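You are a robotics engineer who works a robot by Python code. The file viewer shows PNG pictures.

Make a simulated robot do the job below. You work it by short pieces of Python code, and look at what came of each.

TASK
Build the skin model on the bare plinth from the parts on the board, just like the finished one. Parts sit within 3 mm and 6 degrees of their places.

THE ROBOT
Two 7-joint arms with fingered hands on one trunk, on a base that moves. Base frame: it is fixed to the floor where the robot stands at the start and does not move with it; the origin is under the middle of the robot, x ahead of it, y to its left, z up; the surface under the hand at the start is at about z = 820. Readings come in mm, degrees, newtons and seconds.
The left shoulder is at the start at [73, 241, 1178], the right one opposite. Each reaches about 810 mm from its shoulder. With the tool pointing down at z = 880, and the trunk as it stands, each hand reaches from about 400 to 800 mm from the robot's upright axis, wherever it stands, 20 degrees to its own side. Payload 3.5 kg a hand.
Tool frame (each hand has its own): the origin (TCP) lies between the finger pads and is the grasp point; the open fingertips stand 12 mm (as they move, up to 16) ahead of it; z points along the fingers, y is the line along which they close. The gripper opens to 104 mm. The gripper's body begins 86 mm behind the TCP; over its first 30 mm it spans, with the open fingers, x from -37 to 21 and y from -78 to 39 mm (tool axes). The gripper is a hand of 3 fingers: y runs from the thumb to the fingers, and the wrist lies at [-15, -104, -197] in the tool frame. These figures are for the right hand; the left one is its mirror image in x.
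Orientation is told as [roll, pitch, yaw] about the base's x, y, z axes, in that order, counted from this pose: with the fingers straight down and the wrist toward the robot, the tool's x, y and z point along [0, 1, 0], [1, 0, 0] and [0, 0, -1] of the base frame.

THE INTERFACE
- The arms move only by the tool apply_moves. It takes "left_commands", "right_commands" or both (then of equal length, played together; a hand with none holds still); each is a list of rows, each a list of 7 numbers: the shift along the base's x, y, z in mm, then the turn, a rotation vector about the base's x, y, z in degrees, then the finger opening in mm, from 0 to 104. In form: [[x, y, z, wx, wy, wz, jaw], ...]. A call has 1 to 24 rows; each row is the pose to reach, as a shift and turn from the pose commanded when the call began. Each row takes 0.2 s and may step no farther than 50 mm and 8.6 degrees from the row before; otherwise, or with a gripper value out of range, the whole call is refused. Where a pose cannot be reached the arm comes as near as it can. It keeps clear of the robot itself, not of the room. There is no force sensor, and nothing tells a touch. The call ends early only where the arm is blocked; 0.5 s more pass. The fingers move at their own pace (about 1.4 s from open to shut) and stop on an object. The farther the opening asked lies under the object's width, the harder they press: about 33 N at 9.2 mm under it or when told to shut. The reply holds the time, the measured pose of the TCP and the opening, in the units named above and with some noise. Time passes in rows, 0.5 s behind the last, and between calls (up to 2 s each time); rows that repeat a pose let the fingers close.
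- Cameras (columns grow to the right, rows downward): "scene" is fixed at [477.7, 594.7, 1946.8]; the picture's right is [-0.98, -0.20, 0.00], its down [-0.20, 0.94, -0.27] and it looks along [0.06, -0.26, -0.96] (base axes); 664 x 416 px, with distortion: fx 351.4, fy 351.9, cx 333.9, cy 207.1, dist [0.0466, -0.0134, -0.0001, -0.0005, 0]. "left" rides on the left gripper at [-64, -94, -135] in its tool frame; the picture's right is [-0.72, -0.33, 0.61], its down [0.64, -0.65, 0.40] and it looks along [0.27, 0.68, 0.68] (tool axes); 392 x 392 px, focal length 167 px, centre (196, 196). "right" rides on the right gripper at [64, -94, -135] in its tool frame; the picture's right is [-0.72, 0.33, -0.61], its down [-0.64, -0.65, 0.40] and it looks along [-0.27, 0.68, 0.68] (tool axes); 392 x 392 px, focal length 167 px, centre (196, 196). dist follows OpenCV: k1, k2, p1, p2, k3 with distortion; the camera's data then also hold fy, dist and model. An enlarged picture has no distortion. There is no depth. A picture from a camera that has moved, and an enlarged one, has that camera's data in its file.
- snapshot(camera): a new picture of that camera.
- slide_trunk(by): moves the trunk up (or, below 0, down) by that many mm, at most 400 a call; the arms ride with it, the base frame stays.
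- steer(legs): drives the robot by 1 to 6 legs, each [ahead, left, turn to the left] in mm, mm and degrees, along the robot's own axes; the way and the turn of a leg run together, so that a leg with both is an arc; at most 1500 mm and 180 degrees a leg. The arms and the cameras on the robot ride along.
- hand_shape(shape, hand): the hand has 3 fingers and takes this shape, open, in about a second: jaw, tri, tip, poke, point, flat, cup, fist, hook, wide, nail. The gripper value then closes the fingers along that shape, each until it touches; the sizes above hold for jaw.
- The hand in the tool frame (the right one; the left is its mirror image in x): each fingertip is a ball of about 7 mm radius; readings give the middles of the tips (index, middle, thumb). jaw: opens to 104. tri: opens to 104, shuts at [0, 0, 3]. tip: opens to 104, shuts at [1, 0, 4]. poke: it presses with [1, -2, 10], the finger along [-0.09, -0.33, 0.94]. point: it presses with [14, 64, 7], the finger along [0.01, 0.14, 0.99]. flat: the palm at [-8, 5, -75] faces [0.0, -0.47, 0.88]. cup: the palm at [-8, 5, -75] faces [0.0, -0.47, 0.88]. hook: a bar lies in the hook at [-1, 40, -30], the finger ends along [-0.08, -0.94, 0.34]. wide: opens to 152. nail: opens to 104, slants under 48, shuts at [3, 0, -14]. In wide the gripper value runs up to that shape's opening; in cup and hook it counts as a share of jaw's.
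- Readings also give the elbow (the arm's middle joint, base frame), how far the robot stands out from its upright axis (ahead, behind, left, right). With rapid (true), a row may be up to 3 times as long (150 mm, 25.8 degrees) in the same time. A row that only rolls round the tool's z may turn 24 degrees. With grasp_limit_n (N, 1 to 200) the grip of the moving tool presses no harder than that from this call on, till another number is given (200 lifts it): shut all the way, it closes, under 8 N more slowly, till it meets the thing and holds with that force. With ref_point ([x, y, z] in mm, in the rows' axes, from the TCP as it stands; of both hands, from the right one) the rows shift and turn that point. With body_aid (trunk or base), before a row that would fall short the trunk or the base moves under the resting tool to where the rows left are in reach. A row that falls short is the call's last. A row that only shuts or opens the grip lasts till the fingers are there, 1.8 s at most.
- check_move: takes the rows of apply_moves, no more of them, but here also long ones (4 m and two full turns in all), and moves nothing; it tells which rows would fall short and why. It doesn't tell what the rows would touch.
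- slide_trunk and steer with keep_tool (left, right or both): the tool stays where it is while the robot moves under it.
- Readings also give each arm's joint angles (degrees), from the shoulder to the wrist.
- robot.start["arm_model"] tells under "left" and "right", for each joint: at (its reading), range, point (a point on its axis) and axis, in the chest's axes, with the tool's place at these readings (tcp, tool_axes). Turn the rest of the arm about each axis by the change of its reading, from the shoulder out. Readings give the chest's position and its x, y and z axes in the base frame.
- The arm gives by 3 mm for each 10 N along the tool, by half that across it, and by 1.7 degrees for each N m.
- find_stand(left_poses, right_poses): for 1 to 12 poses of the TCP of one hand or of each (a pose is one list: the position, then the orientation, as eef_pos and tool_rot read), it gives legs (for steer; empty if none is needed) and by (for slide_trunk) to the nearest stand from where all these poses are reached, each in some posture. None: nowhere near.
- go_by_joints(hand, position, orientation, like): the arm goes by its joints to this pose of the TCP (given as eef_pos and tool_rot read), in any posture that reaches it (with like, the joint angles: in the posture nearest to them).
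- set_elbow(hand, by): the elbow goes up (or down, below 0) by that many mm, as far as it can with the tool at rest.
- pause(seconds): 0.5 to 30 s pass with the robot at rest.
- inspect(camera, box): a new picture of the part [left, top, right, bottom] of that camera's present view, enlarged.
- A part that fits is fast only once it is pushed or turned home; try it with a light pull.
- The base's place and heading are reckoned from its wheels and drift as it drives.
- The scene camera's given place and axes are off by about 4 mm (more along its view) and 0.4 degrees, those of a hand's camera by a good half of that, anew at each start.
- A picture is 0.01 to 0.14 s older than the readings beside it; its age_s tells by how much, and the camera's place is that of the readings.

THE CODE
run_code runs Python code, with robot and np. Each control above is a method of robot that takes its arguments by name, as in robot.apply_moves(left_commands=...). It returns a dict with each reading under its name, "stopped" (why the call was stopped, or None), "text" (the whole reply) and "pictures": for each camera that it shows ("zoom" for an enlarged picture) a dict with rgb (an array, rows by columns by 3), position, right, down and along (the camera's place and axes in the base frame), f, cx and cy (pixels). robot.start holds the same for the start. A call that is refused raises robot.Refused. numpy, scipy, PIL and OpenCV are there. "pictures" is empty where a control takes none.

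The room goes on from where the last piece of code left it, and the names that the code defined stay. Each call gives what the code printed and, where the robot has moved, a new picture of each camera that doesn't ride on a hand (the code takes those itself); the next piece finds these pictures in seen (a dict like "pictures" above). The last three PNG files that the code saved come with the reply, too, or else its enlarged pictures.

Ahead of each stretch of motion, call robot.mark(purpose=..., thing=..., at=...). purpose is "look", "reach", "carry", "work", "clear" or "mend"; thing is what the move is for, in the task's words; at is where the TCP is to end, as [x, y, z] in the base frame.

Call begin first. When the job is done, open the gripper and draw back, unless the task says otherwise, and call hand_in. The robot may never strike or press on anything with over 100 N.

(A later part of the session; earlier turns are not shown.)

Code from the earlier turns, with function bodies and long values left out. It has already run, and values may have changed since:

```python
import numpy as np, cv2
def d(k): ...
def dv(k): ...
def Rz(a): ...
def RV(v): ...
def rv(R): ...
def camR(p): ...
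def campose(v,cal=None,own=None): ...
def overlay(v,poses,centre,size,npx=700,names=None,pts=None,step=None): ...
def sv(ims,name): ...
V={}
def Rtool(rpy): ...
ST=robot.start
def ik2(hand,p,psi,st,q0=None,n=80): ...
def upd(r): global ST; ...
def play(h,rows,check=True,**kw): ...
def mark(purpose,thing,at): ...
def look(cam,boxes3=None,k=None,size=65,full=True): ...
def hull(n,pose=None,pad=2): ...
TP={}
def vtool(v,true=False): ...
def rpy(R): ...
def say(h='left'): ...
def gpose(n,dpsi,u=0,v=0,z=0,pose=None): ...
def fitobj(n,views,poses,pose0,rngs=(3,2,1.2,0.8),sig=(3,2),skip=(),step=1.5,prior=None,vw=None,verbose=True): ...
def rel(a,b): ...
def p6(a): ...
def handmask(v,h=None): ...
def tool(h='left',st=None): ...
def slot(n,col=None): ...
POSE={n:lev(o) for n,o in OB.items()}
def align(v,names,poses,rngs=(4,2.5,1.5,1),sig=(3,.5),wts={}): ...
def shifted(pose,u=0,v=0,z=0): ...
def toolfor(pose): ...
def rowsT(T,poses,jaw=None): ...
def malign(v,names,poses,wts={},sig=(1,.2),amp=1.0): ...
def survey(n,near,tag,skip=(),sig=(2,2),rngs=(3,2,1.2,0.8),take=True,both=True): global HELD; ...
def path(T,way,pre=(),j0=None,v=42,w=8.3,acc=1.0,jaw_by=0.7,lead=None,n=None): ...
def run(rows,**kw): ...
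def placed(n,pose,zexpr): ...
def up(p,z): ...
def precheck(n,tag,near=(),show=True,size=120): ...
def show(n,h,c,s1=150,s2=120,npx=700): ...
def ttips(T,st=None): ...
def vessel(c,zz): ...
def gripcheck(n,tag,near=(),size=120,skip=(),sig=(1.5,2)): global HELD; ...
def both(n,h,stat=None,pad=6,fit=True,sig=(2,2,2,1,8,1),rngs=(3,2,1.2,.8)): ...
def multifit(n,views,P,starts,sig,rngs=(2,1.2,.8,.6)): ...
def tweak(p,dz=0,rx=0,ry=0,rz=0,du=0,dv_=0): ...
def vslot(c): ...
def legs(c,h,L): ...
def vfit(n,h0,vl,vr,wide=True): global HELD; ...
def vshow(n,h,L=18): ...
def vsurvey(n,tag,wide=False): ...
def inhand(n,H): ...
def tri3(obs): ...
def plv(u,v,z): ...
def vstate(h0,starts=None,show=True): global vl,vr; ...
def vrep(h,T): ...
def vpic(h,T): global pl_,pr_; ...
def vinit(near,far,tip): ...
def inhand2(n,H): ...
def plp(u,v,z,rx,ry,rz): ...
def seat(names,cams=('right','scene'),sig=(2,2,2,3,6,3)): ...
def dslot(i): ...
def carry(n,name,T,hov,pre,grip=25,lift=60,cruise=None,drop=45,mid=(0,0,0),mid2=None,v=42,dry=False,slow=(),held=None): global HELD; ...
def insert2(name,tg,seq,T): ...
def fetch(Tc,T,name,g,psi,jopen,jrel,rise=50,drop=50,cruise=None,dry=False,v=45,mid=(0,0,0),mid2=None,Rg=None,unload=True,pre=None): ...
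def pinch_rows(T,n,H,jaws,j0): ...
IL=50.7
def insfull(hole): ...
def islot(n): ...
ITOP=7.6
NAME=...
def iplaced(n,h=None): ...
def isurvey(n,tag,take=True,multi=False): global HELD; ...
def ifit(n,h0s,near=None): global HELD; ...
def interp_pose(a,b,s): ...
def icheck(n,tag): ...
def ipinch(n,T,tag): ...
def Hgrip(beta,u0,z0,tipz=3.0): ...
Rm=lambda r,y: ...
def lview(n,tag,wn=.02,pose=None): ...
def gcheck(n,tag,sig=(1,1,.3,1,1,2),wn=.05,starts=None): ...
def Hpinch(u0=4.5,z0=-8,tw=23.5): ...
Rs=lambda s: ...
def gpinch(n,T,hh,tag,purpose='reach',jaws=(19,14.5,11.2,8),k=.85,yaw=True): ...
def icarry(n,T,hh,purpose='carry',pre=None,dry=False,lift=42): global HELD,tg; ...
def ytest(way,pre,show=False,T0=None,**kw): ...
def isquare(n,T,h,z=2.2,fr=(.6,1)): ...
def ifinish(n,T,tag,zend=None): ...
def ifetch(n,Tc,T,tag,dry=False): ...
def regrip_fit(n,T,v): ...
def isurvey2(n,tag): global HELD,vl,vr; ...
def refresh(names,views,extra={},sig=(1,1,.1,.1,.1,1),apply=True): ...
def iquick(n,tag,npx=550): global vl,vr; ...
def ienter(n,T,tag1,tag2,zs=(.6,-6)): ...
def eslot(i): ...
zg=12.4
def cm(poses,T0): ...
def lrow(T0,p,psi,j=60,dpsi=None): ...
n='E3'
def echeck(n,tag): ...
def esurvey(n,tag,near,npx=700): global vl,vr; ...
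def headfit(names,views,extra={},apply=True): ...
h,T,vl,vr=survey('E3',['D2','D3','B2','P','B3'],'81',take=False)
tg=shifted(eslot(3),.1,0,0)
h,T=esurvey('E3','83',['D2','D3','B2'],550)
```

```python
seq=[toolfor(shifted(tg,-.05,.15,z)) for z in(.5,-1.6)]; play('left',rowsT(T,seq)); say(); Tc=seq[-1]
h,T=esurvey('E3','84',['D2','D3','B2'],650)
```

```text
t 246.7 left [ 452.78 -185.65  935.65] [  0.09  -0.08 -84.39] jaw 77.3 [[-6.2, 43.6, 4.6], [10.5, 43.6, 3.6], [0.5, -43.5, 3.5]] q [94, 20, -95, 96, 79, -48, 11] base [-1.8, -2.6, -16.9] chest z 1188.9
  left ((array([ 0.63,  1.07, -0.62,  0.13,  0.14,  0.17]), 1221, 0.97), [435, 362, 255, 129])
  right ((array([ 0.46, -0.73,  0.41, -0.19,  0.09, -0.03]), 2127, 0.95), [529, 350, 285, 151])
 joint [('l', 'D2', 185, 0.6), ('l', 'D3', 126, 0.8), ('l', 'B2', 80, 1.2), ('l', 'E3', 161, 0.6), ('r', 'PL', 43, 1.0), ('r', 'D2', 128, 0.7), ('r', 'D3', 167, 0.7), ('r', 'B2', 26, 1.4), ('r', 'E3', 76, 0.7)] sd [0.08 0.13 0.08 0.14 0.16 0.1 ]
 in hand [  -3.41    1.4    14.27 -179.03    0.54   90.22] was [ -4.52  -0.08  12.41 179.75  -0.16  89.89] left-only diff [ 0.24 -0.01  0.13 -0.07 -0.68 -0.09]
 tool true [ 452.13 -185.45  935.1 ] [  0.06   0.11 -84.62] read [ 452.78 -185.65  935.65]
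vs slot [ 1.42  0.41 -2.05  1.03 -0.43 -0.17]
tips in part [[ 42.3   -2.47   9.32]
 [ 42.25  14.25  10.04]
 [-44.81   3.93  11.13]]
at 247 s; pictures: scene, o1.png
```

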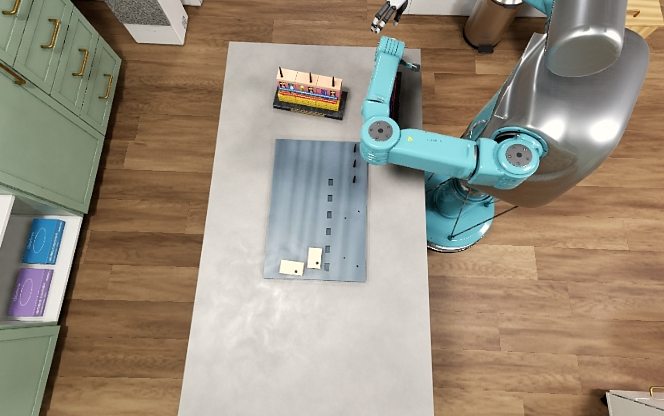

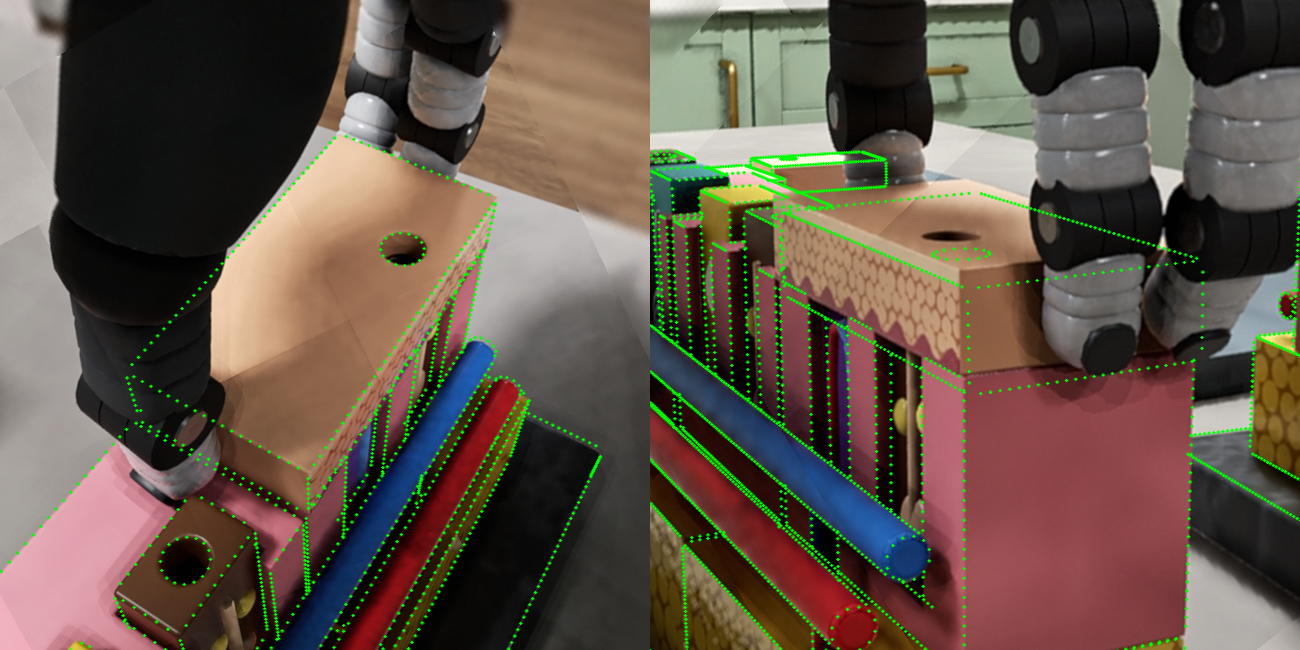

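```python
def efit(n,i):
    h=fitobj(n,[vl,vr],POSE,eslot(i),sig=(1,1,1,1,1,1),rngs=(1.2,.8,.6)); print('vs dermis',p6(rel(eslot(i),h)),'vs nominal',p6(rel(slot(n),h))); return h
h=efit('E3',3); placed('E3',h,d('zp')+d('Hf')+d('Hd')); show(n,h,h[0],140,110,600)
gE1=gpose('E1',90,2.0,0,zg); print(gE1)
print(robot.check_move(left_commands=[lrow(Tc,(470,-60,985),-50),lrow(Tc,(520,150,965),-15),lrow(Tc,up(gE1[0],30),gE1[1]),lrow(Tc,gE1[0],gE1[1])])['text'])
```

```text
fit E3 [('l', 164, 1.38), ('r', 147, 0.58)] sd [0.05 0.07 0.04 0.07 0.12 0.08]
vs dermis [-0.13 -0.77  0.44 -0.26 -0.03  0.08] vs nominal [-0.18  0.05  0.44 -0.26 -0.03  0.57]
(array([557.02, 468.98, 847.62]), np.float64(6.984783864980841))
every row is in reach
left fingertips at the last pose, as now bent (base frame): [[600.0, 469.0, 842.0], [599.0, 486.0, 843.0], [513.0, 464.0, 843.0]]
at 247 s; pictures: scene, o1.png
```

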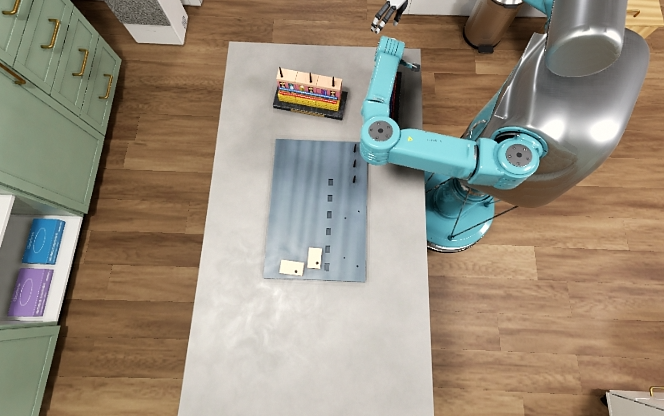

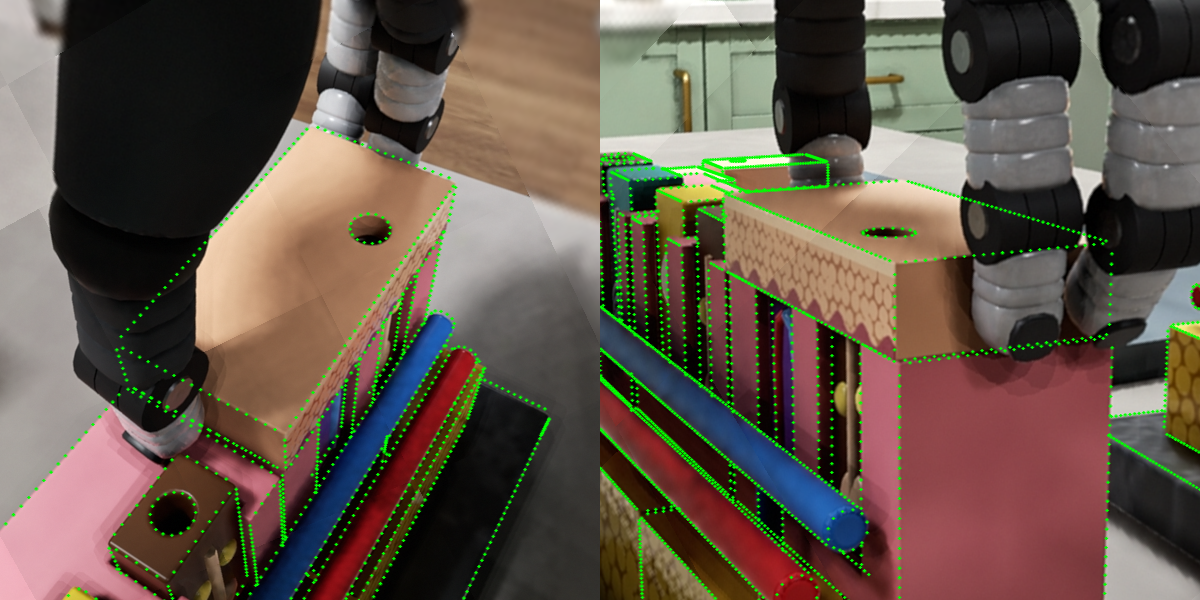

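```python
def stand2(s,hd,back=0):
    b0=np.array([-1.8,-2.6,0]); b1=b0+s*np.array([-.17,.985,0])-back*np.array([.985,.17,0]); R=Rz(hd+16.9); st=dict(ST); st['chest position']=R@(np.array(ST['chest position'])-b0)+b1; st['chest axes']=(R@np.array(ST['chest axes']).T).T; return st,b1
gE2=gpose('E2',90,2,0,zg); pE2=gpose('E2',90,2,0,zg+10,pose=eslot(2)); h3=shifted(eslot(3),15,-9.5,45)[0]
tests=[('E2pick',gE2[0],gE2[1],[60,100,-80,40,40,50,20]),('E2up',up(gE2[0],30),gE2[1],[60,100,-80,40,40,50,20]),('E2place',pE2[0],pE2[1],[112,11,-104,117,66,-98,128]),('hair3',h3,-15,[95,0,-89,92,54,-95,90]),('hair3b',h3,-45,[95,0,-89,92,54,-95,60]),('E1pick',gE1[0],gE1[1],[91,108,-108,95,105,-29,0]),('H2pick',np.array([492,142,870.]),-15,[110,50,-110,130,55,-90,80])]
for s,hd in((0,-16.9),(60,-16.9),(100,-16.9),(130,-16.9),(60,-30),(100,-30),(130,-30),(100,-40)):
    st,b=stand2(s,hd); out=[]
    for nm,p,psi,q0 in tests:
        q,e,m,el=ik2('left',p,psi,st,q0=np.array(q0,float),n=70); out.append('%s e%.0f m%.0f q4 %.0f'%(nm,e,m,q[3]))
    print(s,hd,' | '.join(out))
print(robot.check_move(left_commands=[lrow(Tc,(470,-60,985),-60),lrow(Tc,(540,200,965),-60),lrow(Tc,gE2[0],gE2[1])])['text'])
```

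```text
0 -16.9 E2pick e61 m13 q4 15 | E2up e55 m1 q4 3 | E2place e0 m26 q4 112 | hair3 e0 m25 q4 99 | hair3b e0 m36 q4 104 | E1pick e0 m48 q4 96 | H2pick e0 m11 q4 133
60 -16.9 E2pick e37 m13 q4 15 | E2up e30 m0 q4 2 | E2place e0 m23 q4 97 | hair3 e0 m15 q4 81 | hair3b e0 m25 q4 88 | E1pick e0 m41 q4 103 | H2pick e0 m15 q4 129
100 -16.9 E2pick e24 m4 q4 6 | E2up e18 m15 q4 17 | E2place e0 m17 q4 85 | hair3 e0 m7 q4 67 | hair3b e0 m17 q4 75 | E1pick e0 m38 q4 106 | H2pick e0 m19 q4 125
130 -16.9 E2pick e14 m19 q4 21 | E2up e9 m5 q4 7 | E2place e0 m12 q4 75 | hair3 e0 m0 q4 53 | hair3b e0 m11 q4 64 | E1pick e0 m36 q4 108 | H2pick e0 m23 q4 121
60 -30 E2pick e26 m1 q4 3 | E2up e20 m13 q4 15 | E2place e0 m24 q4 111 | hair3 e0 m30 q4 98 | hair3b e0 m40 q4 104 | E1pick e0 m34 q4 106 | H2pick e0 m4 q4 140
100 -30 E2pick e10 m16 q4 18 | E2up e4 m12 q4 14 | E2place e0 m25 q4 101 | hair3 e0 m26 q4 86 | hair3b e0 m36 q4 93 | E1pick e0 m33 q4 111 | H2pick e0 m8 q4 136
130 -30 E2pick e1 m20 q4 22 | E2up e0 m25 q4 31 | E2place e0 m25 q4 93 | hair3 e0 m21 q4 76 | hair3b e0 m31 q4 84 | E1pick e0 m30 q4 114 | H2pick e0 m11 q4 133
100 -40 E2pick e10 m10 q4 12 | E2up e5 m12 q4 14 | E2place e0 m23 q4 112 | hair3 e0 m28 q4 99 | hair3b e0 m38 q4 106 | E1pick e0 m23 q4 111 | H2pick e0 m1 q4 143
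left hand would fall short: row 3 (row 3: the arm is stretched; short by 74.0 mm and 6.0 degrees; no clear posture reaches the last pose from here; it does with the base 71.0 mm ahead and 71.0 to the left and the trunk moved by -150.0; it does with the tool turned by [23.0, -20.0, 0.0] degrees about the base axes; with body_aid the robot looks for a place from which the rows are in reach)
left fingertips at the last pose, as now bent (base frame): [[614.0, 470.0, 842.0], [631.0, 471.0, 843.0], [614.0, 558.0, 843.0]]
at 247 s; pictures: scene
```

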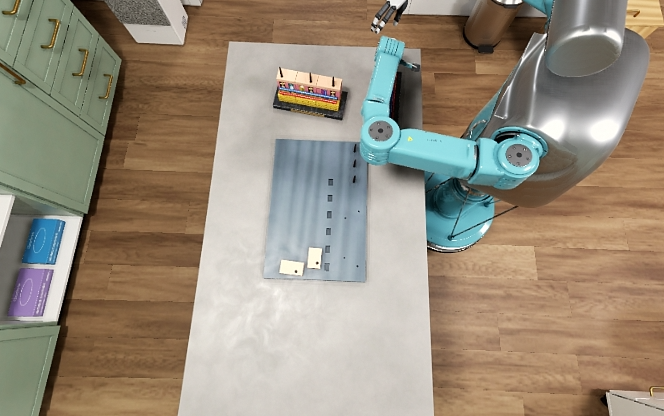

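```python
TR=tool('right'); qr=np.array(ST['right_joint angles'],float)
for s,hd in((140,-30),(165,-30),(165,-25),(190,-25),(190,-20),(210,-16.9)):
    st,b=stand2(s,hd); out=[]
    q,e,m,el=ik2('right',TR[0],TR[1],st,q0=qr,n=70); out.append('right e%.0f m%.0f q %s'%(e,m,np.round(q)))
    for nm,p,psi,q0 in [tests[0],tests[2],tests[3],tests[4]]:
        q,e,m,el=ik2('left',p,psi,st,q0=np.array(q0,float),n=70); out.append('%s e%.0f m%.0f q4 %.0f'%(nm,e,m,q[3]))
    print(s,hd,' | '.join(out))
```

```text
140 -30 right e53 m0 q [  84.   12.  -50.    2.  114.  -85. -104.] | E2pick e0 m26 q4 28 | E2place e0 m25 q4 90 | hair3 e0 m19 q4 72 | hair3b e0 m29 q4 81
165 -30 right e69 m0 q [  85.   13.  -50.    2.  114.  -85. -105.] | E2pick e0 m32 q4 38 | E2place e0 m23 q4 82 | hair3 e0 m14 q4 62 | hair3b e0 m24 q4 73
165 -25 right e54 m0 q [  84.   19.  -48.    2.  113.  -87. -105.] | E2pick e0 m29 q4 32 | E2place e0 m16 q4 74 | hair3 e0 m5 q4 51 | hair3b e0 m16 q4 64
190 -25 right e71 m0 q [  84.   20.  -49.    2.  114.  -87. -106.] | E2pick e0 m32 q4 39 | E2place e0 m11 q4 65 | hair3 e45 m0 q4 35 | hair3b e0 m10 q4 52
190 -20 right e57 m0 q [  83.   26.  -46.    2.  113.  -89. -106.] | E2pick e0 m29 q4 31 | E2place e0 m4 q4 55 | hair3 e118 m0 q4 24 | hair3b e12 m0 q4 39
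210 -16.9 right e64 m0 q [  83.   31.  -45.    2.  112.  -91. -107.] | E2pick e0 m26 q4 28 | E2place e88 m0 q4 39 | hair3 e270 m0 q4 26 | hair3b e114 m0 q4 18
at 247 s; pictures: none, as the robot has not moved
```

```python
S_,HD=155,-30; st,b1=stand2(S_,HD,back=3); b0=np.array([-1.8,-2.6,0]); Rb=Rz(HD+16.9)
hov=up(gE2[0],58)+[-6,-6,0]; pre_=Rb.T@(hov-b1)+b0; psi0=gE2[1]-(HD+16.9); print(pre_,psi0)
Tt=vtool(vl,True)
way=[(up(Tc[0],32),Tc[1],86),((470,-70,988),-80,80),((525,200,965),-74,68),((538,420,925),psi0,60),(pre_,psi0,58)]
rows=path(Tc,way,pre=[[0,0,1.2,0,0,0,0],[0,0,1.2,0,0,0,86]],v=46,lead=1,acc=1.5); print(len(rows)); print(robot.check_move(left_commands=rows)['text'])
dW=b1-b0; leg=Rz(-(-16.9+(HD+16.9)/2))@dW/np.sinc(np.radians(HD+16.9)/2/np.pi); print(leg)
TR=tool('right'); print('right after',Rb@(TR[0]-b0)+b1, 'tips',(np.array(ST['right_fingertips'])@TR[1].T+TR[0]-b0)@Rb.T+b1)
```

```text
[542.5  491.72 905.62] -73.04117055391652
20
every row is in reach
left fingertips at the last pose, as now bent (base frame): [[550.0, 449.0, 900.0], [566.0, 453.0, 901.0], [530.0, 534.0, 901.0]]
[-87.63 128.21   0.  ]
right after [ 353.41 -317.07  905.46] tips [[ 389.88 -276.91  927.26]
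 [ 400.66 -289.27  926.94]
 [ 314.12 -351.98  878.58]]
at 247 s; pictures: scene
```

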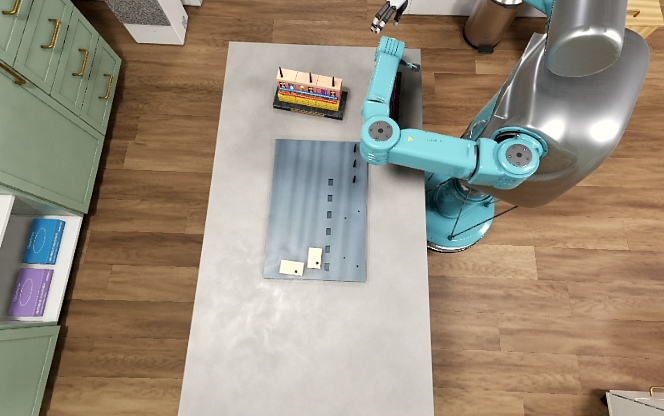

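```python
mark('reach',NAME['E2'],gE2[0]); run(rows); say()
r=upd(robot.steer(legs=[[round(float(leg[0]),1),round(float(leg[1]),1),round(HD+16.9,1)]])); print(r['stopped']); print(r['text'][:600]); say(); say('right')
```

```text
t 252.0 left [542.75 491.75 904.86] [  0.21  -0.05 -72.97] jaw 59.0 [[-6.8, 35.4, 4.0], [11.0, 35.6, 3.9], [-0.2, -37.3, 2.9]] q [77, 84, -86, 48, 138, -80, -101] base [-1.8, -2.6, -16.9] chest z 1190.5
None
time_s: 253.6
left_eef_pos: [612.6, 508.4, 904.8]
left_tool_rot: [0.3, 0.1, -86.1]
left_grip_width: 59.0
left_shape: jaw
left_fingertips: [[-6.8, 35.4, 4.0], [11.0, 35.6, 3.9], [-0.2, -37.3, 2.9]]
left_joint angles: [76.8, 83.9, -86.1, 47.9, 137.7, -80.2, -101.3]
left_elbow: [354.3, 549.4, 1165.3]
right_eef_pos: [353.6, -315.7, 904.8]
right_tool_rot: [0.1, -25.1, 41.6]
right_grip_width: 103.6
right_shape: jaw
right_fingertips: [[5.7, 58.1, 3.2], [-10.7, 57.8, 3.4], [0.1, -59.0, 2.0]]
right_joint angles: [56.9, 45.8, -48.4, 72.9, 118.4, -60.0, -71.8]
right_elbow: [-34.6, -353.9, 1053.7]
trunk t
t 253.6 left [612.59 508.5  904.58] [  0.28   0.06 -86.13] jaw 59.0 [[-6.8, 35.4, 4.0], [11.0, 35.6, 3.9], [-0.2, -37.3, 2.9]] q [77, 84, -86, 48, 138, -80, -101] base [-27.0, 152.4, -30.4] chest z 1188.7
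t 253.6 right [ 352.87 -316.    905.27] [  0.06 -25.07  41.64] jaw 103.6 [[5.7, 58.1, 3.2], [-10.7, 57.8, 3.4], [0.1, -59.0, 2.0]] q [57, 46, -48, 73, 118, -60, -72] base [-27.0, 152.4, -30.4] chest z 1188.7
at 254 s; pictures: scene
```

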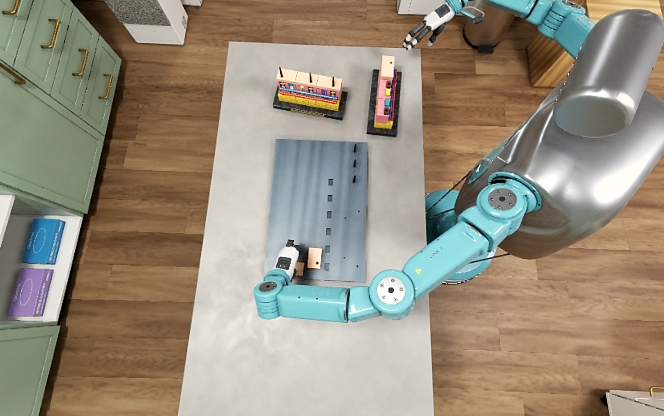

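```python
vl=look('left',[hull('E2',pad=10),hull('E1',pad=10)],'l85'); handmask(vl); vl['tiles']+=look('left',[hull(k,pad=10) for k in POSE],size=98)['tiles']
vr=look('right',[hull(k,pad=12) for k in POSE if k not in('E1','E2')],'r85')
sv([overlay(vl,POSE,POSE['E2'][0],220,750),overlay(vr,POSE,shifted(eslot(2),z=-20)[0],300,750)],'o1'); sv([cv2.resize(vl['full'],(700,700)),cv2.resize(vr['full'],(700,700))],'o2')
```

```text
at 254 s; pictures: o1.png, o2.png
```

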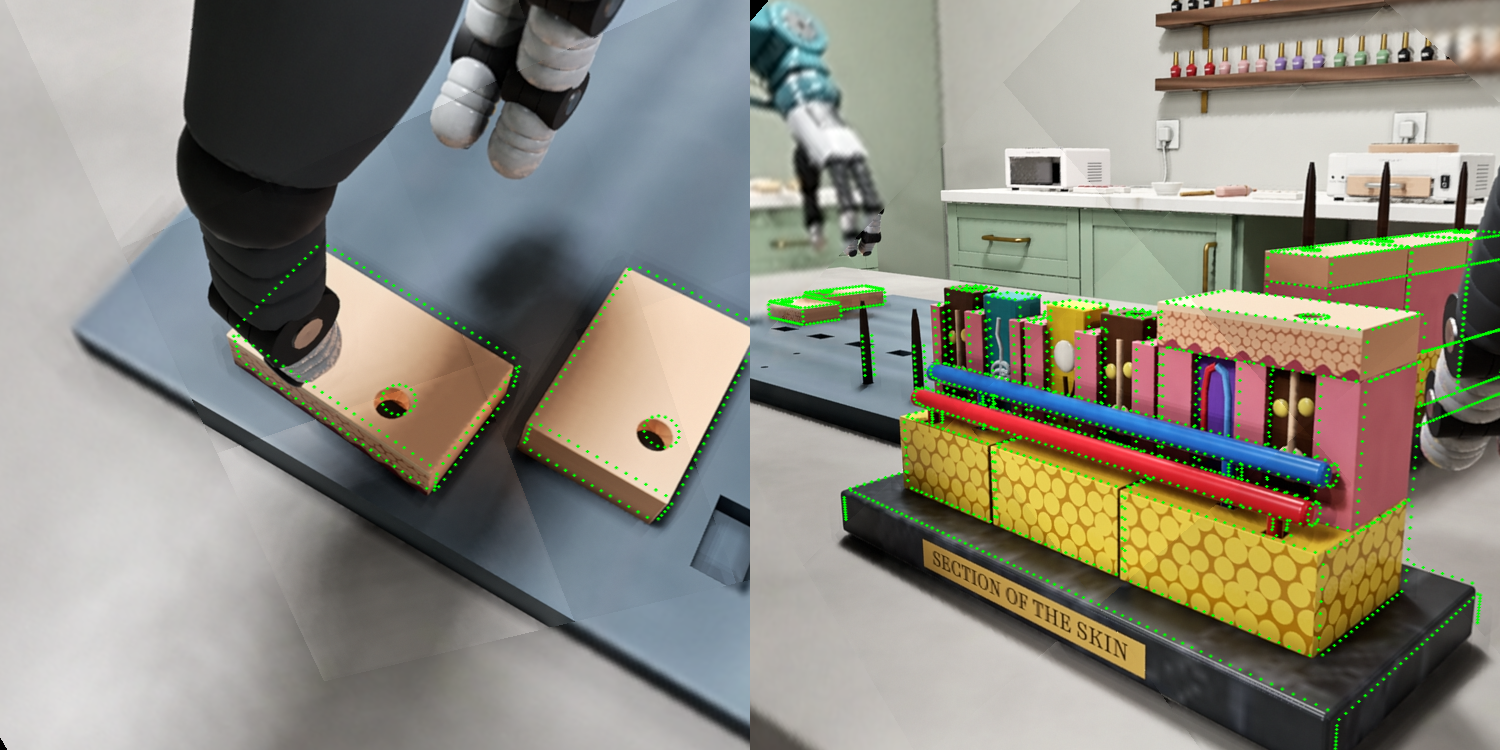

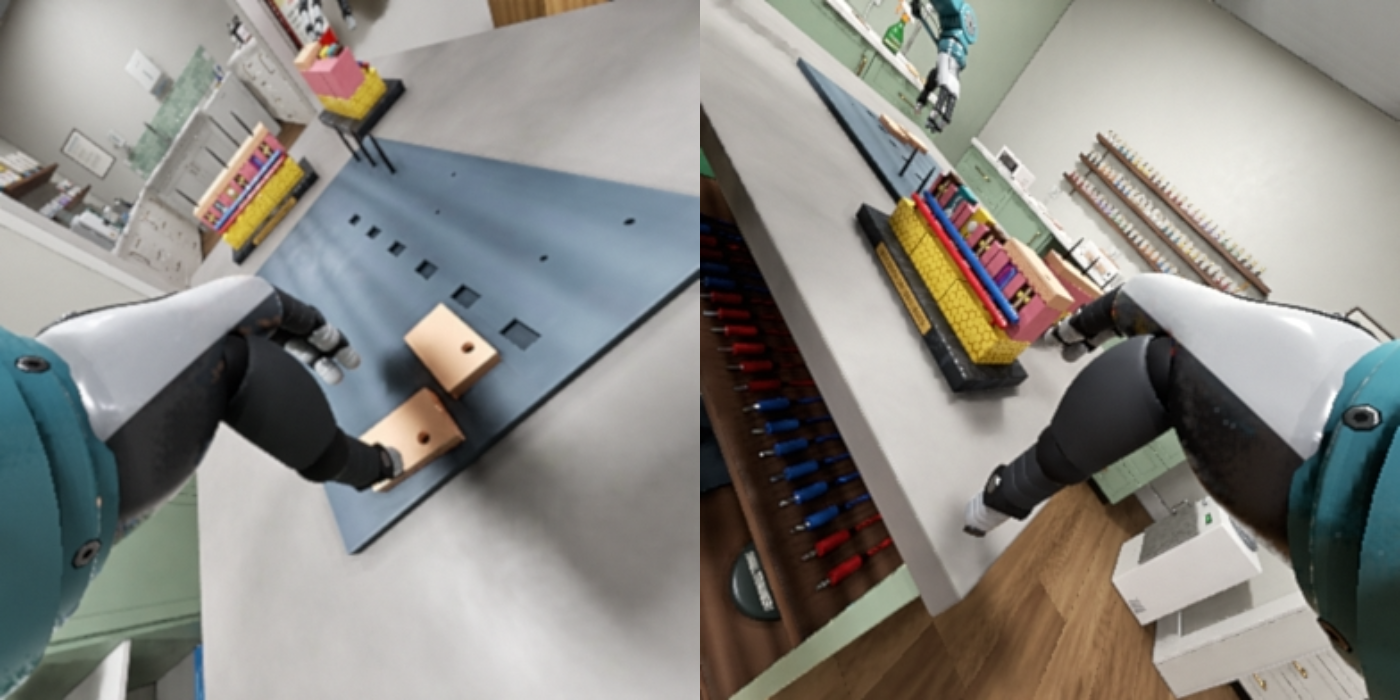

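```python
wts={'M':.1}
for w in(vl,vr):
    w['own']=np.zeros(6); print(align(w,list(POSE),POSE,rngs=(5,4,3,2,1.2,.8),sig=(4,.4),wts=wts)); print(malign(w,list(POSE),POSE,wts,sig=(4,.4)))
    a=campose(w,own=np.zeros(6)); b=campose(w); print(w['cam'],a[0],b[0]-a[0],rv(b[1]@a[1].T))
sv([overlay(vl,POSE,POSE['E2'][0],180,750),overlay(vr,POSE,shifted(eslot(2),z=-20)[0],260,750)],'o1')
```

```text
(array([-0.27, -1.94,  0.79, -0.01,  0.04, -0.04]), 3033, 1.01)
((array([-0.27, -1.94,  0.79, -0.01,  0.04, -0.04]), 3025, 1.01), [1133, 1132, 1122, 988])
left [ 542.48  602.69 1040.13] [-0.71 -1.94  0.41] [0.01 0.05 0.02]
(array([ 1.46,  1.26,  0.91,  0.03, -0.08,  0.15]), 2279, 1.13)
((array([ 1.5 ,  1.23,  0.91,  0.03, -0.09,  0.15]), 2188, 1.08), [1284, 1282, 1152, 778])
right [ 207.57 -364.38  987.76] [ 1.67 -1.34 -0.05] [0.14 0.12 0.02]
at 254 s; pictures: o1.png
```

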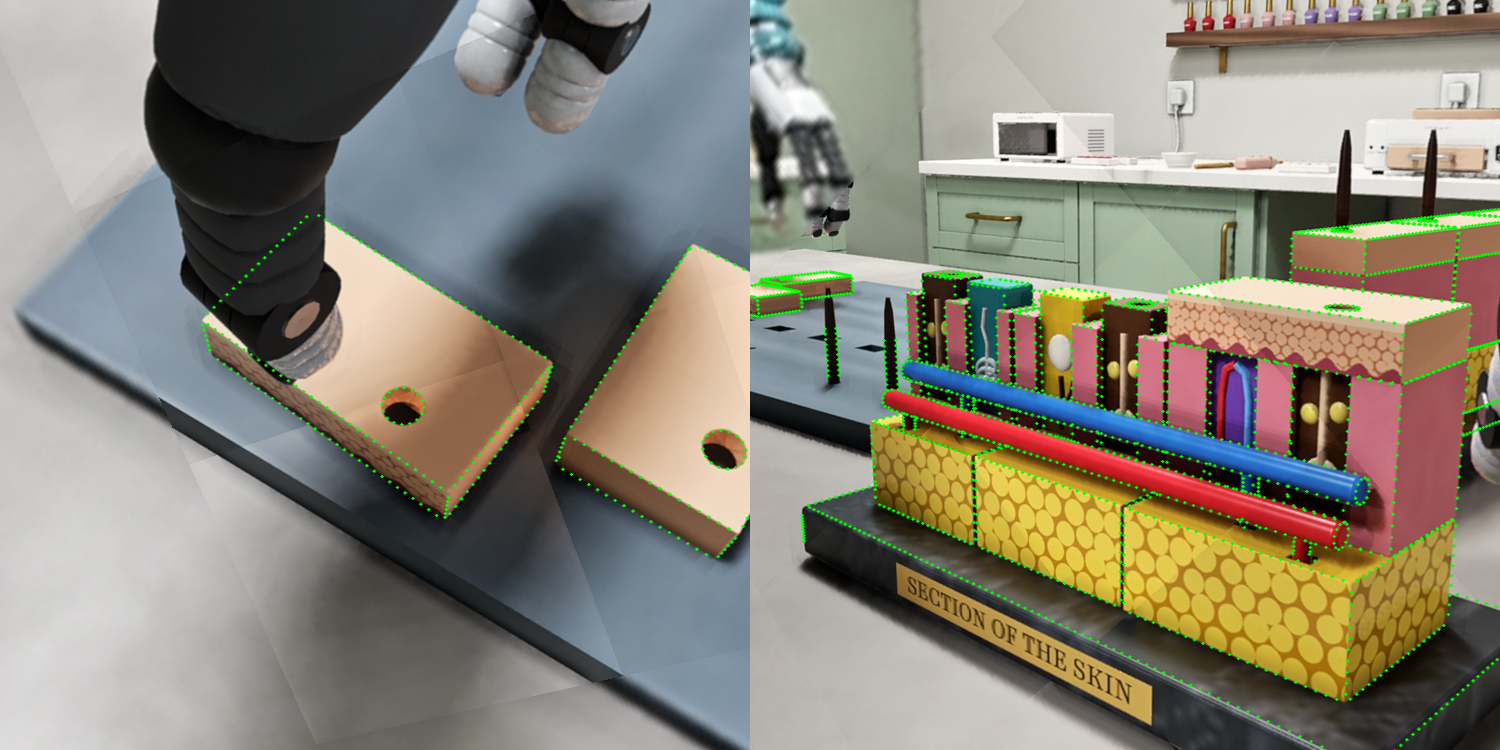

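```python
T=vtool(vl,True)
DRIFT={'left':np.array([0.,-1.4,0]),'right':np.array([1.5,-1.3,0])}
def mkview(cam,tiles): return dict(cam=cam,p=np.array(tiles[0]['position'],float)+DRIFT.get(cam,0),R=camR(tiles[0]),tiles=tiles,own=np.zeros(6))
def tool(h='left',st=None):
    key=(h,ST['time_s'])
    if key not in TP:
        v=mkview(h,[robot.snapshot(camera=h)['pictures'][h]]); p,R=vtool(v); p2=np.array(ST[h+'_eef_pos'])+DRIFT[h]; R2=Rtool(ST[h+'_tool_rot'])
        TP[key]=((p+p2)/2,RV(rv(R2@R.T)/2)@R)
    return TP[key]
n='E2'; g,psi=gpose('E2',90,1.5,0,zg)
rows=path(T,[(up(g,22),psi,58),(up(g,4),psi,58)],v=30,lead=1,acc=1.5); print(len(rows)); mark('reach',NAME[n],g); run(rows); say()
T,v=precheck('E2','86',size=130); print('tips in part',(ttips(T)-POSE[n][0])@POSE[n][1])
```

```text
4
t 254.8 left [618.25 514.48 851.5 ] [  0.24  -0.06 -86.18] jaw 59.0 [[-6.8, 35.4, 4.0], [11.0, 35.6, 3.9], [-0.2, -37.3, 2.9]] q [68, 75, -86, 33, 145, -81, -111] base [-28.3, 152.7, -30.3] chest z 1188.7
 left ((array([ 0.89, -0.59, -0.13, -0.14,  0.08, -0.16]), 2752, 1.01), [624, 592, 448, 360])
 tool true [617.34 514.53 851.36] [  0.17  -0.   -86.09] part in tool [   1.62    0.86   16.15  180.      0.17 -179.95]
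tips in part [[  8.43  34.55  12.12]
 [ -9.37  34.73  12.27]
 [  1.9  -38.16  13.24]]
at 255 s; pictures: scene, o2.png
```

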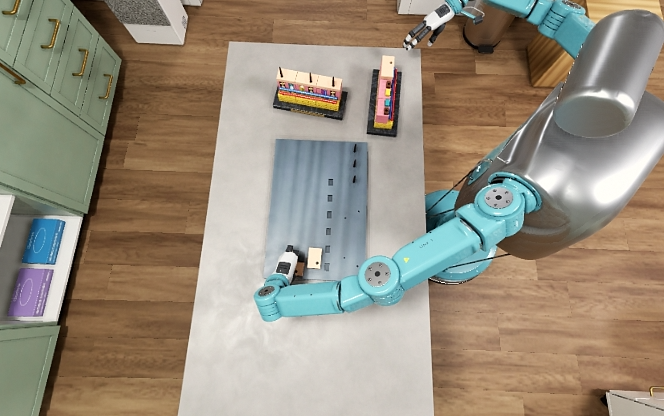

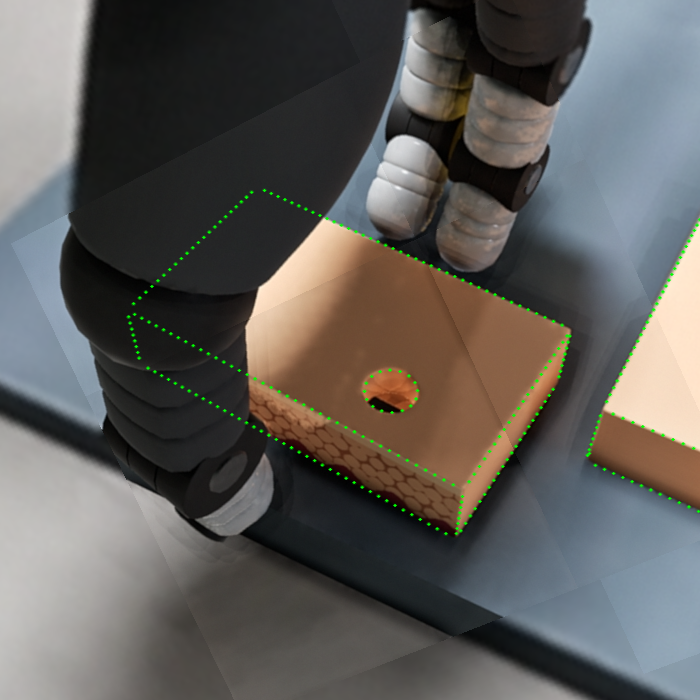

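```python
g,psi=gpose('E2',90,1.5,0.2,12.4); dl=np.r_[g-T[0],0,0,0]; dl[:2]*=.8; dl[2]*=.95
mark('reach',NAME[n],g); run([list(dl*.7)+[52],list(dl)+[47],list(dl)+[0]],grasp_limit_n=18); say()
T,hh=echeck('E2','87')
HELD=rel(T,hh); tg=eslot(2); tp=toolfor(shifted(tg,z=22)); p=T[0]; a0=rpy(T[1])[2]; print(tp[0],rpy(tp[1]))
way=[(p+[-3,-3,36],a0+2,None),((565,410,930),-52,None),((520,200,975),-12,None),((478,20,990),3,None),(tp[0]+[5,26,22],5,None),(up(tp[0],7),tp[1],None),(tp[0],tp[1],None)]
rows=path(T,way,pre=[[0]*6+[0],[0,0,3,0,0,0,0],[0,0,11,0,0,0,0]],v=46,w=8.3,lead=1,acc=1.5); print(len(rows)); print(np.round(np.array(rows)[:,[0,1,2,5]]+np.r_[p,a0])); print(robot.check_move(left_commands=rows[:24])['text'])
```

```text
t 256.2 left [619.57 513.31 848.75] [  0.34   0.09 -86.24] jaw 37.6 [[-5.5, 26.1, 2.8], [11.3, 26.5, 3.7], [0.0, -23.6, 2.1]] q [67, 75, -86, 32, 145, -80, -112] base [-28.3, 152.7, -30.3] chest z 1188.7
((array([ 1.41,  0.35,  0.3 ,  0.06,  0.09, -0.17]), 2727, 1.05), [535, 533, 512, 416])
 scores [72, 72, 70, 70, 64, 61]
moved [-0.13  2.74 -1.67  0.54 -1.64 -1.04]
tips in part [[  6.81  24.06  11.  ]
 [-10.01  24.15  10.63]
 [  2.24 -25.72  12.36]]
in hand [   1.38    2.28   14.26 -179.4     1.83 -178.96]
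[ 439.63 -113.08  959.11] [1.84 0.57 5.46]
22
[[ 618.  513.  848.  -86.]
 [ 618.  513.  851.  -86.]
 [ 618.  513.  859.  -86.]
 [ 615.  511.  881.  -85.]
 [ 602.  491.  903.  -76.]
 [ 589.  466.  913.  -68.]
 [ 576.  439.  921.  -60.]
 [ 565.  409.  930.  -52.]
 [ 555.  376.  940.  -44.]
 [ 547.  338.  950.  -35.]
 [ 539.  297.  959.  -27.]
 [ 531.  253.  967.  -20.]
 [ 522.  209.  974.  -13.]
 [ 512.  165.  979.   -8.]
 [ 502.  121.  984.   -4.]
 [ 492.   77.  988.    0.]
 [ 481.   33.  990.    3.]
 [ 469.  -11.  989.    4.]
 [ 454.  -54.  986.    4.]
 [ 444.  -89.  981.    5.]
 [ 440. -111.  971.    5.]
 [ 440. -113.  959.    5.]]
every row is in reach
left fingertips at the last pose, as now bent (base frame): [[467.0, -115.0, 956.0], [465.0, -98.0, 956.0], [417.0, -114.0, 958.0]]
at 256 s; pictures: scene, o2.png
```

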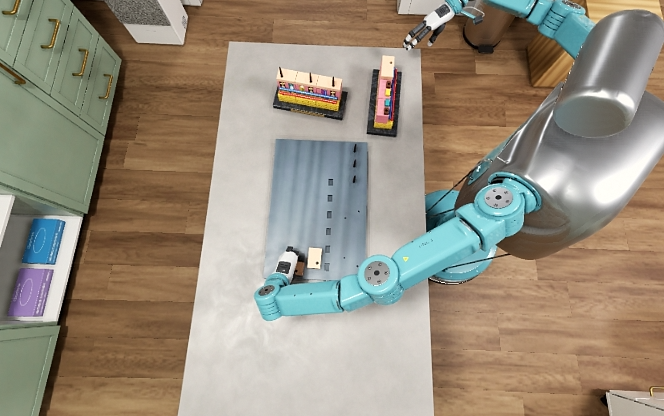

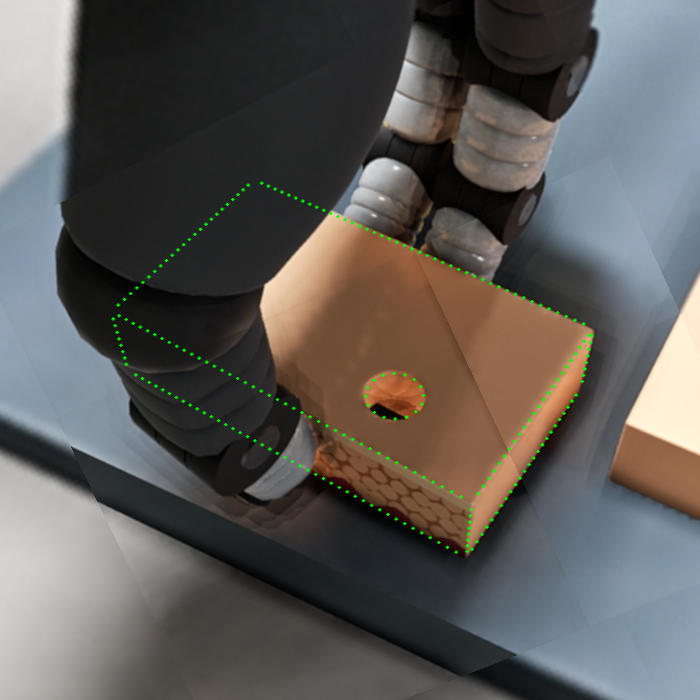

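```python
hh=fitobj(n,[V['l87']],POSE,tweak(POSE[n],0,0,0,0,0,1),sig=(2,2,.05,.3,.3,2),rngs=(2,1.2,.8,.6)); HELD=rel(T,hh); print(p6(HELD)); tp=toolfor(shifted(tg,z=21))
way=[(p+[-3,-3,36],a0+2,None),((565,410,930),-52,None),((520,200,975),-12,None),((478,20,990),3,None),(tp[0]+[5,26,22],5,None),(up(tp[0],7),tp[1],None),(tp[0],tp[1],None)]
rows=path(T,way,pre=[[0,0,3,0,0,0,0],[0,0,10,0,0,0,0]],v=44,w=8.3,lead=1,acc=1.5); print(len(rows))
mark('carry',NAME[n],tp[0]); run(rows); POSE.pop(n); say()
h,T=esurvey('E2','88',['D1','D2','D3','E3'])
```

```text
fit E2 [('l', 125, 0.4)] sd [0.06 0.11 0.05 0.19 0.2  0.14]
[   1.27    1.21   12.6   179.98    0.32 -179.21]
22
t 261.1 left [ 441.5  -111.88  957.22] [ 0.22 -0.04  4.82] jaw 36.8 [[-4.8, 24.9, 4.2], [10.6, 26.3, 2.6], [0.2, -22.9, 1.3]] q [99, 3, -97, 84, 59, -100, 115] base [-28.3, 152.7, -30.3] chest z 1188.0
  left ((array([ 0.8 , -0.43, -0.02, -0.04, -0.05, -0.02]), 2371, 1.1), [614, 613, 400, 275])
  right ((array([-0.06, -0.71,  0.64,  0.04, -0.08,  0.1 ]), 2040, 1.04), [655, 653, 459, 246])
 joint [('l', 'PL', 17, 1.7), ('l', 'D2', 104, 0.4), ('l', 'D3', 92, 0.7), ('l', 'D1', 118, 0.8), ('l', 'E3', 149, 0.8), ('l', 'E2', 126, 0.8), ('r', 'PL', 50, 1.3), ('r', 'D2', 106, 0.4), ('r', 'D3', 162, 0.7), ('r', 'D1', 107, 0.7), ('r', 'E3', 124, 1.1), ('r', 'E2', 167, 0.9)] sd [0.09 0.06 0.05 0.08 0.12 0.12]
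 in hand [  1.11   1.1   13.37 179.75   0.81 179.99] was [   1.27    1.21   12.6   179.98    0.32 -179.21] left-only diff [ 0.27 -0.88  0.74 -0.6  -0.44  0.13]
 tool true [ 441.65 -112.66  957.08] [0.29 0.02 4.8 ] read [ 441.5  -111.88  957.22]
vs slot [ 0.43  1.04 20.83 -0.27 -0.53  0.38]
tips in part [[  6.04  23.76   9.19]
 [ -9.34  25.15  11.02]
 [  1.08 -24.05  11.95]]
at 261 s; pictures: scene, o1.png
```

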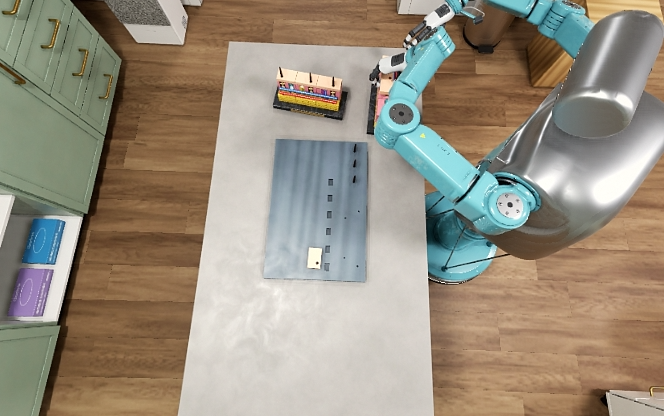

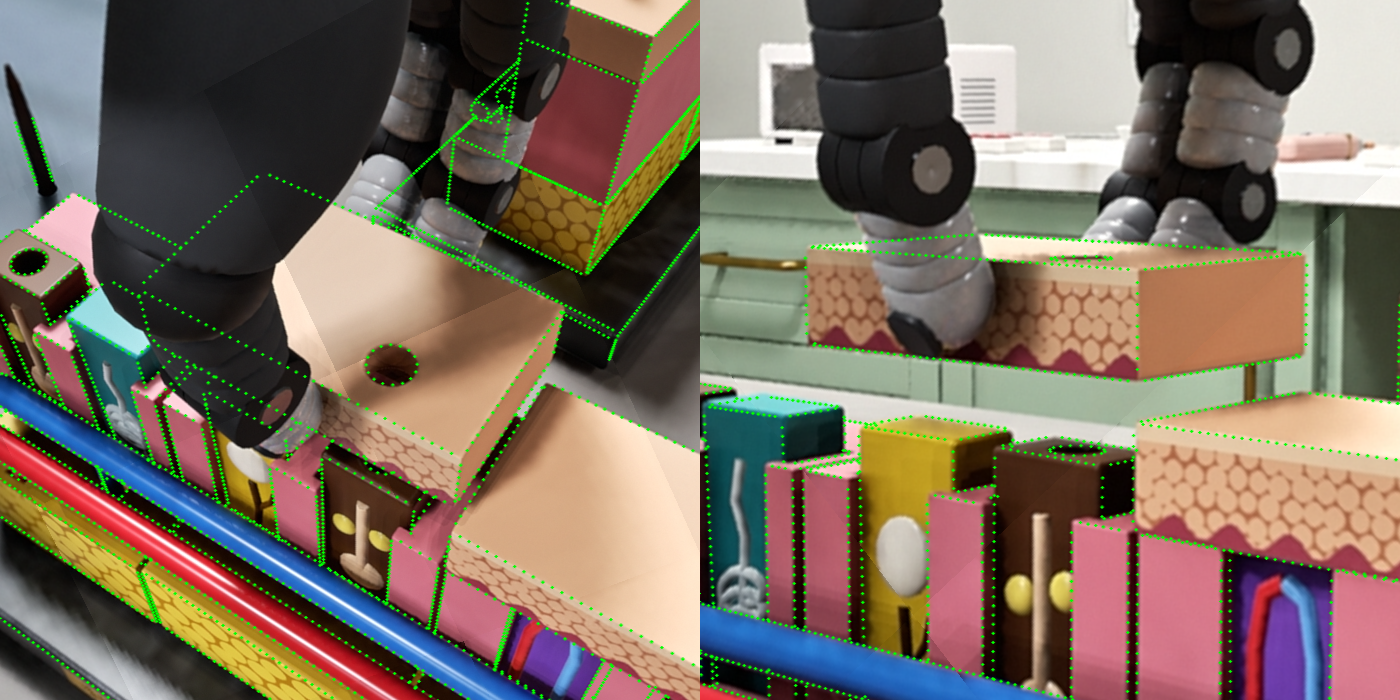

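```python
refresh(['E3','D2','D1'],[vl,vr],{n:h}); headfit(['Y','B2'],[vl,vr],{n:h}); headfit(['B1','T'],[vl,vr],{n:h})
tg=eslot(2); off=np.mean([rel(shifted(islot(k),z=-IL+ITOP),POSE[k])[0] for k in('Y','B2')],0); gap=rel(tg,POSE['E3'])[0][0]-dv('w2')/2-dv('w3')/2; print('heads',off,'gap to E3',gap,p6(rel(tg,POSE['E3'])))
tg=shifted(tg,min(off[0]*.7,gap-.9),off[1]*.7,0)
mark('carry',NAME[n],toolfor(tg)[0]); play('left',rowsT(T,[toolfor(shifted(tg,-.3,0,18)),toolfor(shifted(tg,-.2,0,13)),toolfor(shifted(tg,0,0,9.6))])); say()
h,T=esurvey('E2','89',['D1','D2','D3','E3'],550)
```

```text
fit E3 [('l', 200, 0.78), ('r', 175, 0.65)] sd [0.04 0.03 0.03 0.05 0.07 0.08]
E3 moved [ 0.   -0.    0.04 -0.13  0.11  0.01]
 fit D2 [('l', 143, 0.45), ('r', 139, 0.38)] sd [0.1  0.11 0.07 0.08 0.09 0.08]
D2 moved [ 0.02 -0.04  0.01 -0.04  0.03 -0.01]
 fit D1 [('l', 156, 0.55), ('r', 143, 0.53)] sd [0.07 0.11 0.07 0.08 0.08 0.06]
D1 moved [-0.05  0.    0.07 -0.    0.02 -0.13]
 scores [23, 22, 22, 22, 22]
Y vs nominal [-0.17  0.42  0.15  0.6  -0.2  -0.34]
 scores [85, 84, 84, 48, 47]
B2 vs nominal [ 0.37  0.06  0.24  0.58 -0.33 -0.18]
 scores [96, 95, 87, 87, 86]
B1 vs nominal [-0.47  0.56  0.33 -0.14  0.12 -0.48]
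 scores [63, 63, 59, 59, 59]
T vs nominal [-0.33 -0.3   0.35  0.02 -0.19 -2.71]
heads [0.1  0.24 0.19] gap to E3 1.0340350728289422 [74.78  0.25  0.    0.    0.    1.01]
t 262.1 left [ 440.69 -112.18  945.27] [ 0.71 -0.41  4.87] jaw 36.8 [[-4.8, 24.9, 4.2], [10.6, 26.3, 2.6], [0.2, -22.9, 1.3]] q [98, 3, -98, 84, 58, -100, 116] base [-28.3, 152.7, -30.3] chest z 1188.0
  left ((array([-0.63, -0.81, -0.11,  0.05, -0.01,  0.02]), 2297, 1.06), [601, 598, 255, 218])
  right ((array([-0.04, -0.32,  0.5 ,  0.03, -0.09,  0.12]), 2052, 0.95), [681, 680, 583, 324])
 joint [('l', 'PL', 18, 1.8), ('l', 'D2', 82, 0.3), ('l', 'D3', 94, 0.7), ('l', 'D1', 115, 0.6), ('l', 'E3', 150, 0.8), ('l', 'E2', 129, 1.0), ('r', 'PL', 50, 1.2), ('r', 'D2', 104, 0.4), ('r', 'D3', 164, 0.7), ('r', 'D1', 109, 0.5), ('r', 'E3', 133, 0.9), ('r', 'E2', 164, 0.9)] sd [0.09 0.06 0.05 0.09 0.12 0.13]
 in hand [  1.12   0.85  13.36 179.62   0.38 179.86] was [  1.11   1.1   13.37 179.75   0.81 179.99] left-only diff [ 0.47 -0.26  0.06 -0.52 -1.08 -0.43]
 tool true [ 440.9  -111.77  945.79] [ 0.83 -0.47  4.8 ] read [ 440.69 -112.18  945.27]
vs slot [-0.74  0.08  9.58  0.09  0.45  0.53]
tips in part [[  6.04  23.98   9.28]
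 [ -9.34  25.4   11.  ]
 [  0.95 -23.83  11.9 ]]
at 262 s; pictures: scene, o1.png
```

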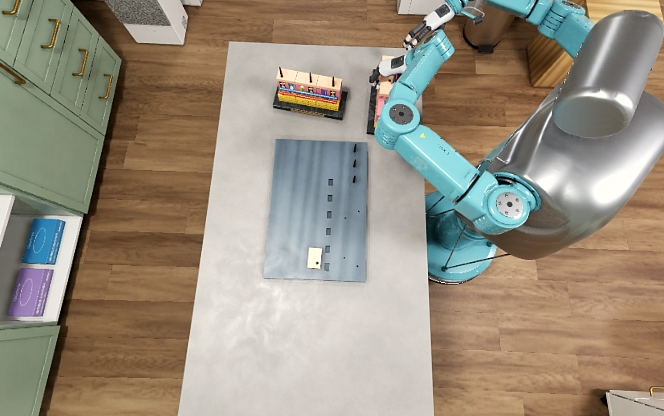

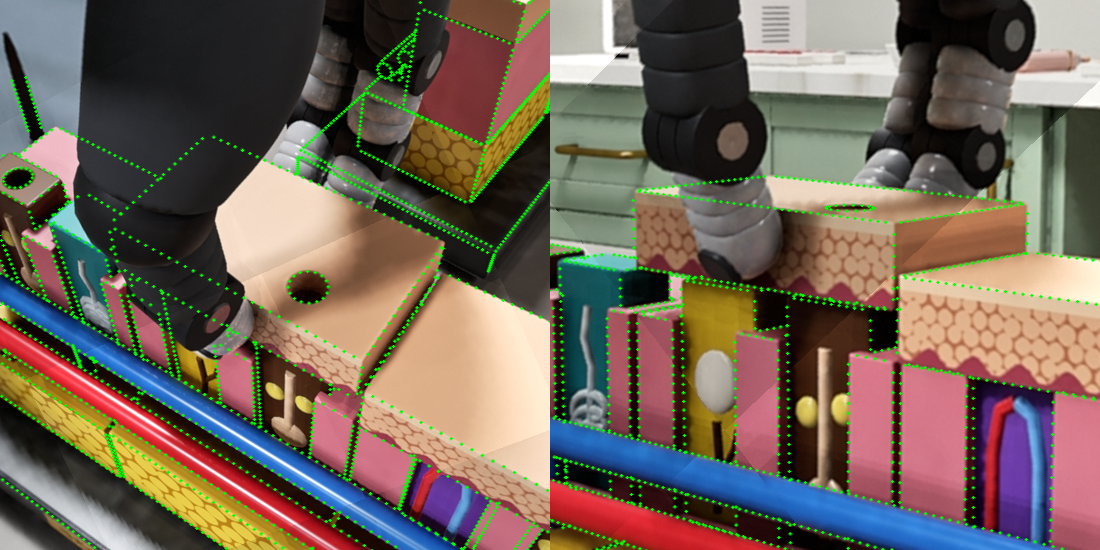

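```python
mark('work',NAME[n],toolfor(tg)[0]); play('left',rowsT(T,[toolfor(shifted(tg,-.1,0,z)) for z in(8.8,7,3)])); say()
h,T=esurvey('E2','90',['D1','D2','D3','E3'],550)
```

```text
t 263.0 left [ 441.09 -112.47  939.26] [ 0.29 -0.49  4.28] jaw 36.8 [[-4.8, 24.9, 4.2], [10.6, 26.3, 2.6], [0.2, -22.9, 1.3]] q [97, 3, -98, 84, 57, -99, 116] base [-28.3, 152.7, -30.3] chest z 1188.0
  left ((array([-0.64, -0.02, -0.13, -0.04, -0.1 ,  0.03]), 2273, 1.06), [603, 600, 280, 189])
  right ((array([-0.04, -0.38,  0.35,  0.03, -0.09,  0.12]), 2001, 0.95), [668, 666, 499, 302])
 joint [('l', 'PL', 22, 1.2), ('l', 'D2', 76, 0.3), ('l', 'D3', 91, 0.7), ('l', 'D1', 115, 0.6), ('l', 'E3', 149, 0.8), ('l', 'E2', 104, 0.7), ('r', 'PL', 50, 1.1), ('r', 'D2', 100, 0.5), ('r', 'D3', 164, 0.7), ('r', 'D1', 101, 0.4), ('r', 'E3', 136, 1.1), ('r', 'E2', 163, 0.7)] sd [0.09 0.07 0.05 0.09 0.11 0.13]
 in hand [   1.22    1.34   13.96  179.61    0.38 -179.93] was [  1.12   0.85  13.36 179.62   0.38 179.86] left-only diff [ 0.34 -0.93  1.02 -0.57 -0.24  0.09]
 tool true [ 441.28 -112.11  939.76] [ 0.37 -0.52  4.3 ] read [ 441.09 -112.47  939.26]
vs slot [-0.36  0.95  2.94  0.13 -0.01 -0.19]
tips in part [[  6.06  23.5    9.88]
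 [ -9.33  24.87  11.59]
 [  1.14 -24.32  12.48]]
at 263 s; pictures: scene, o1.png
```

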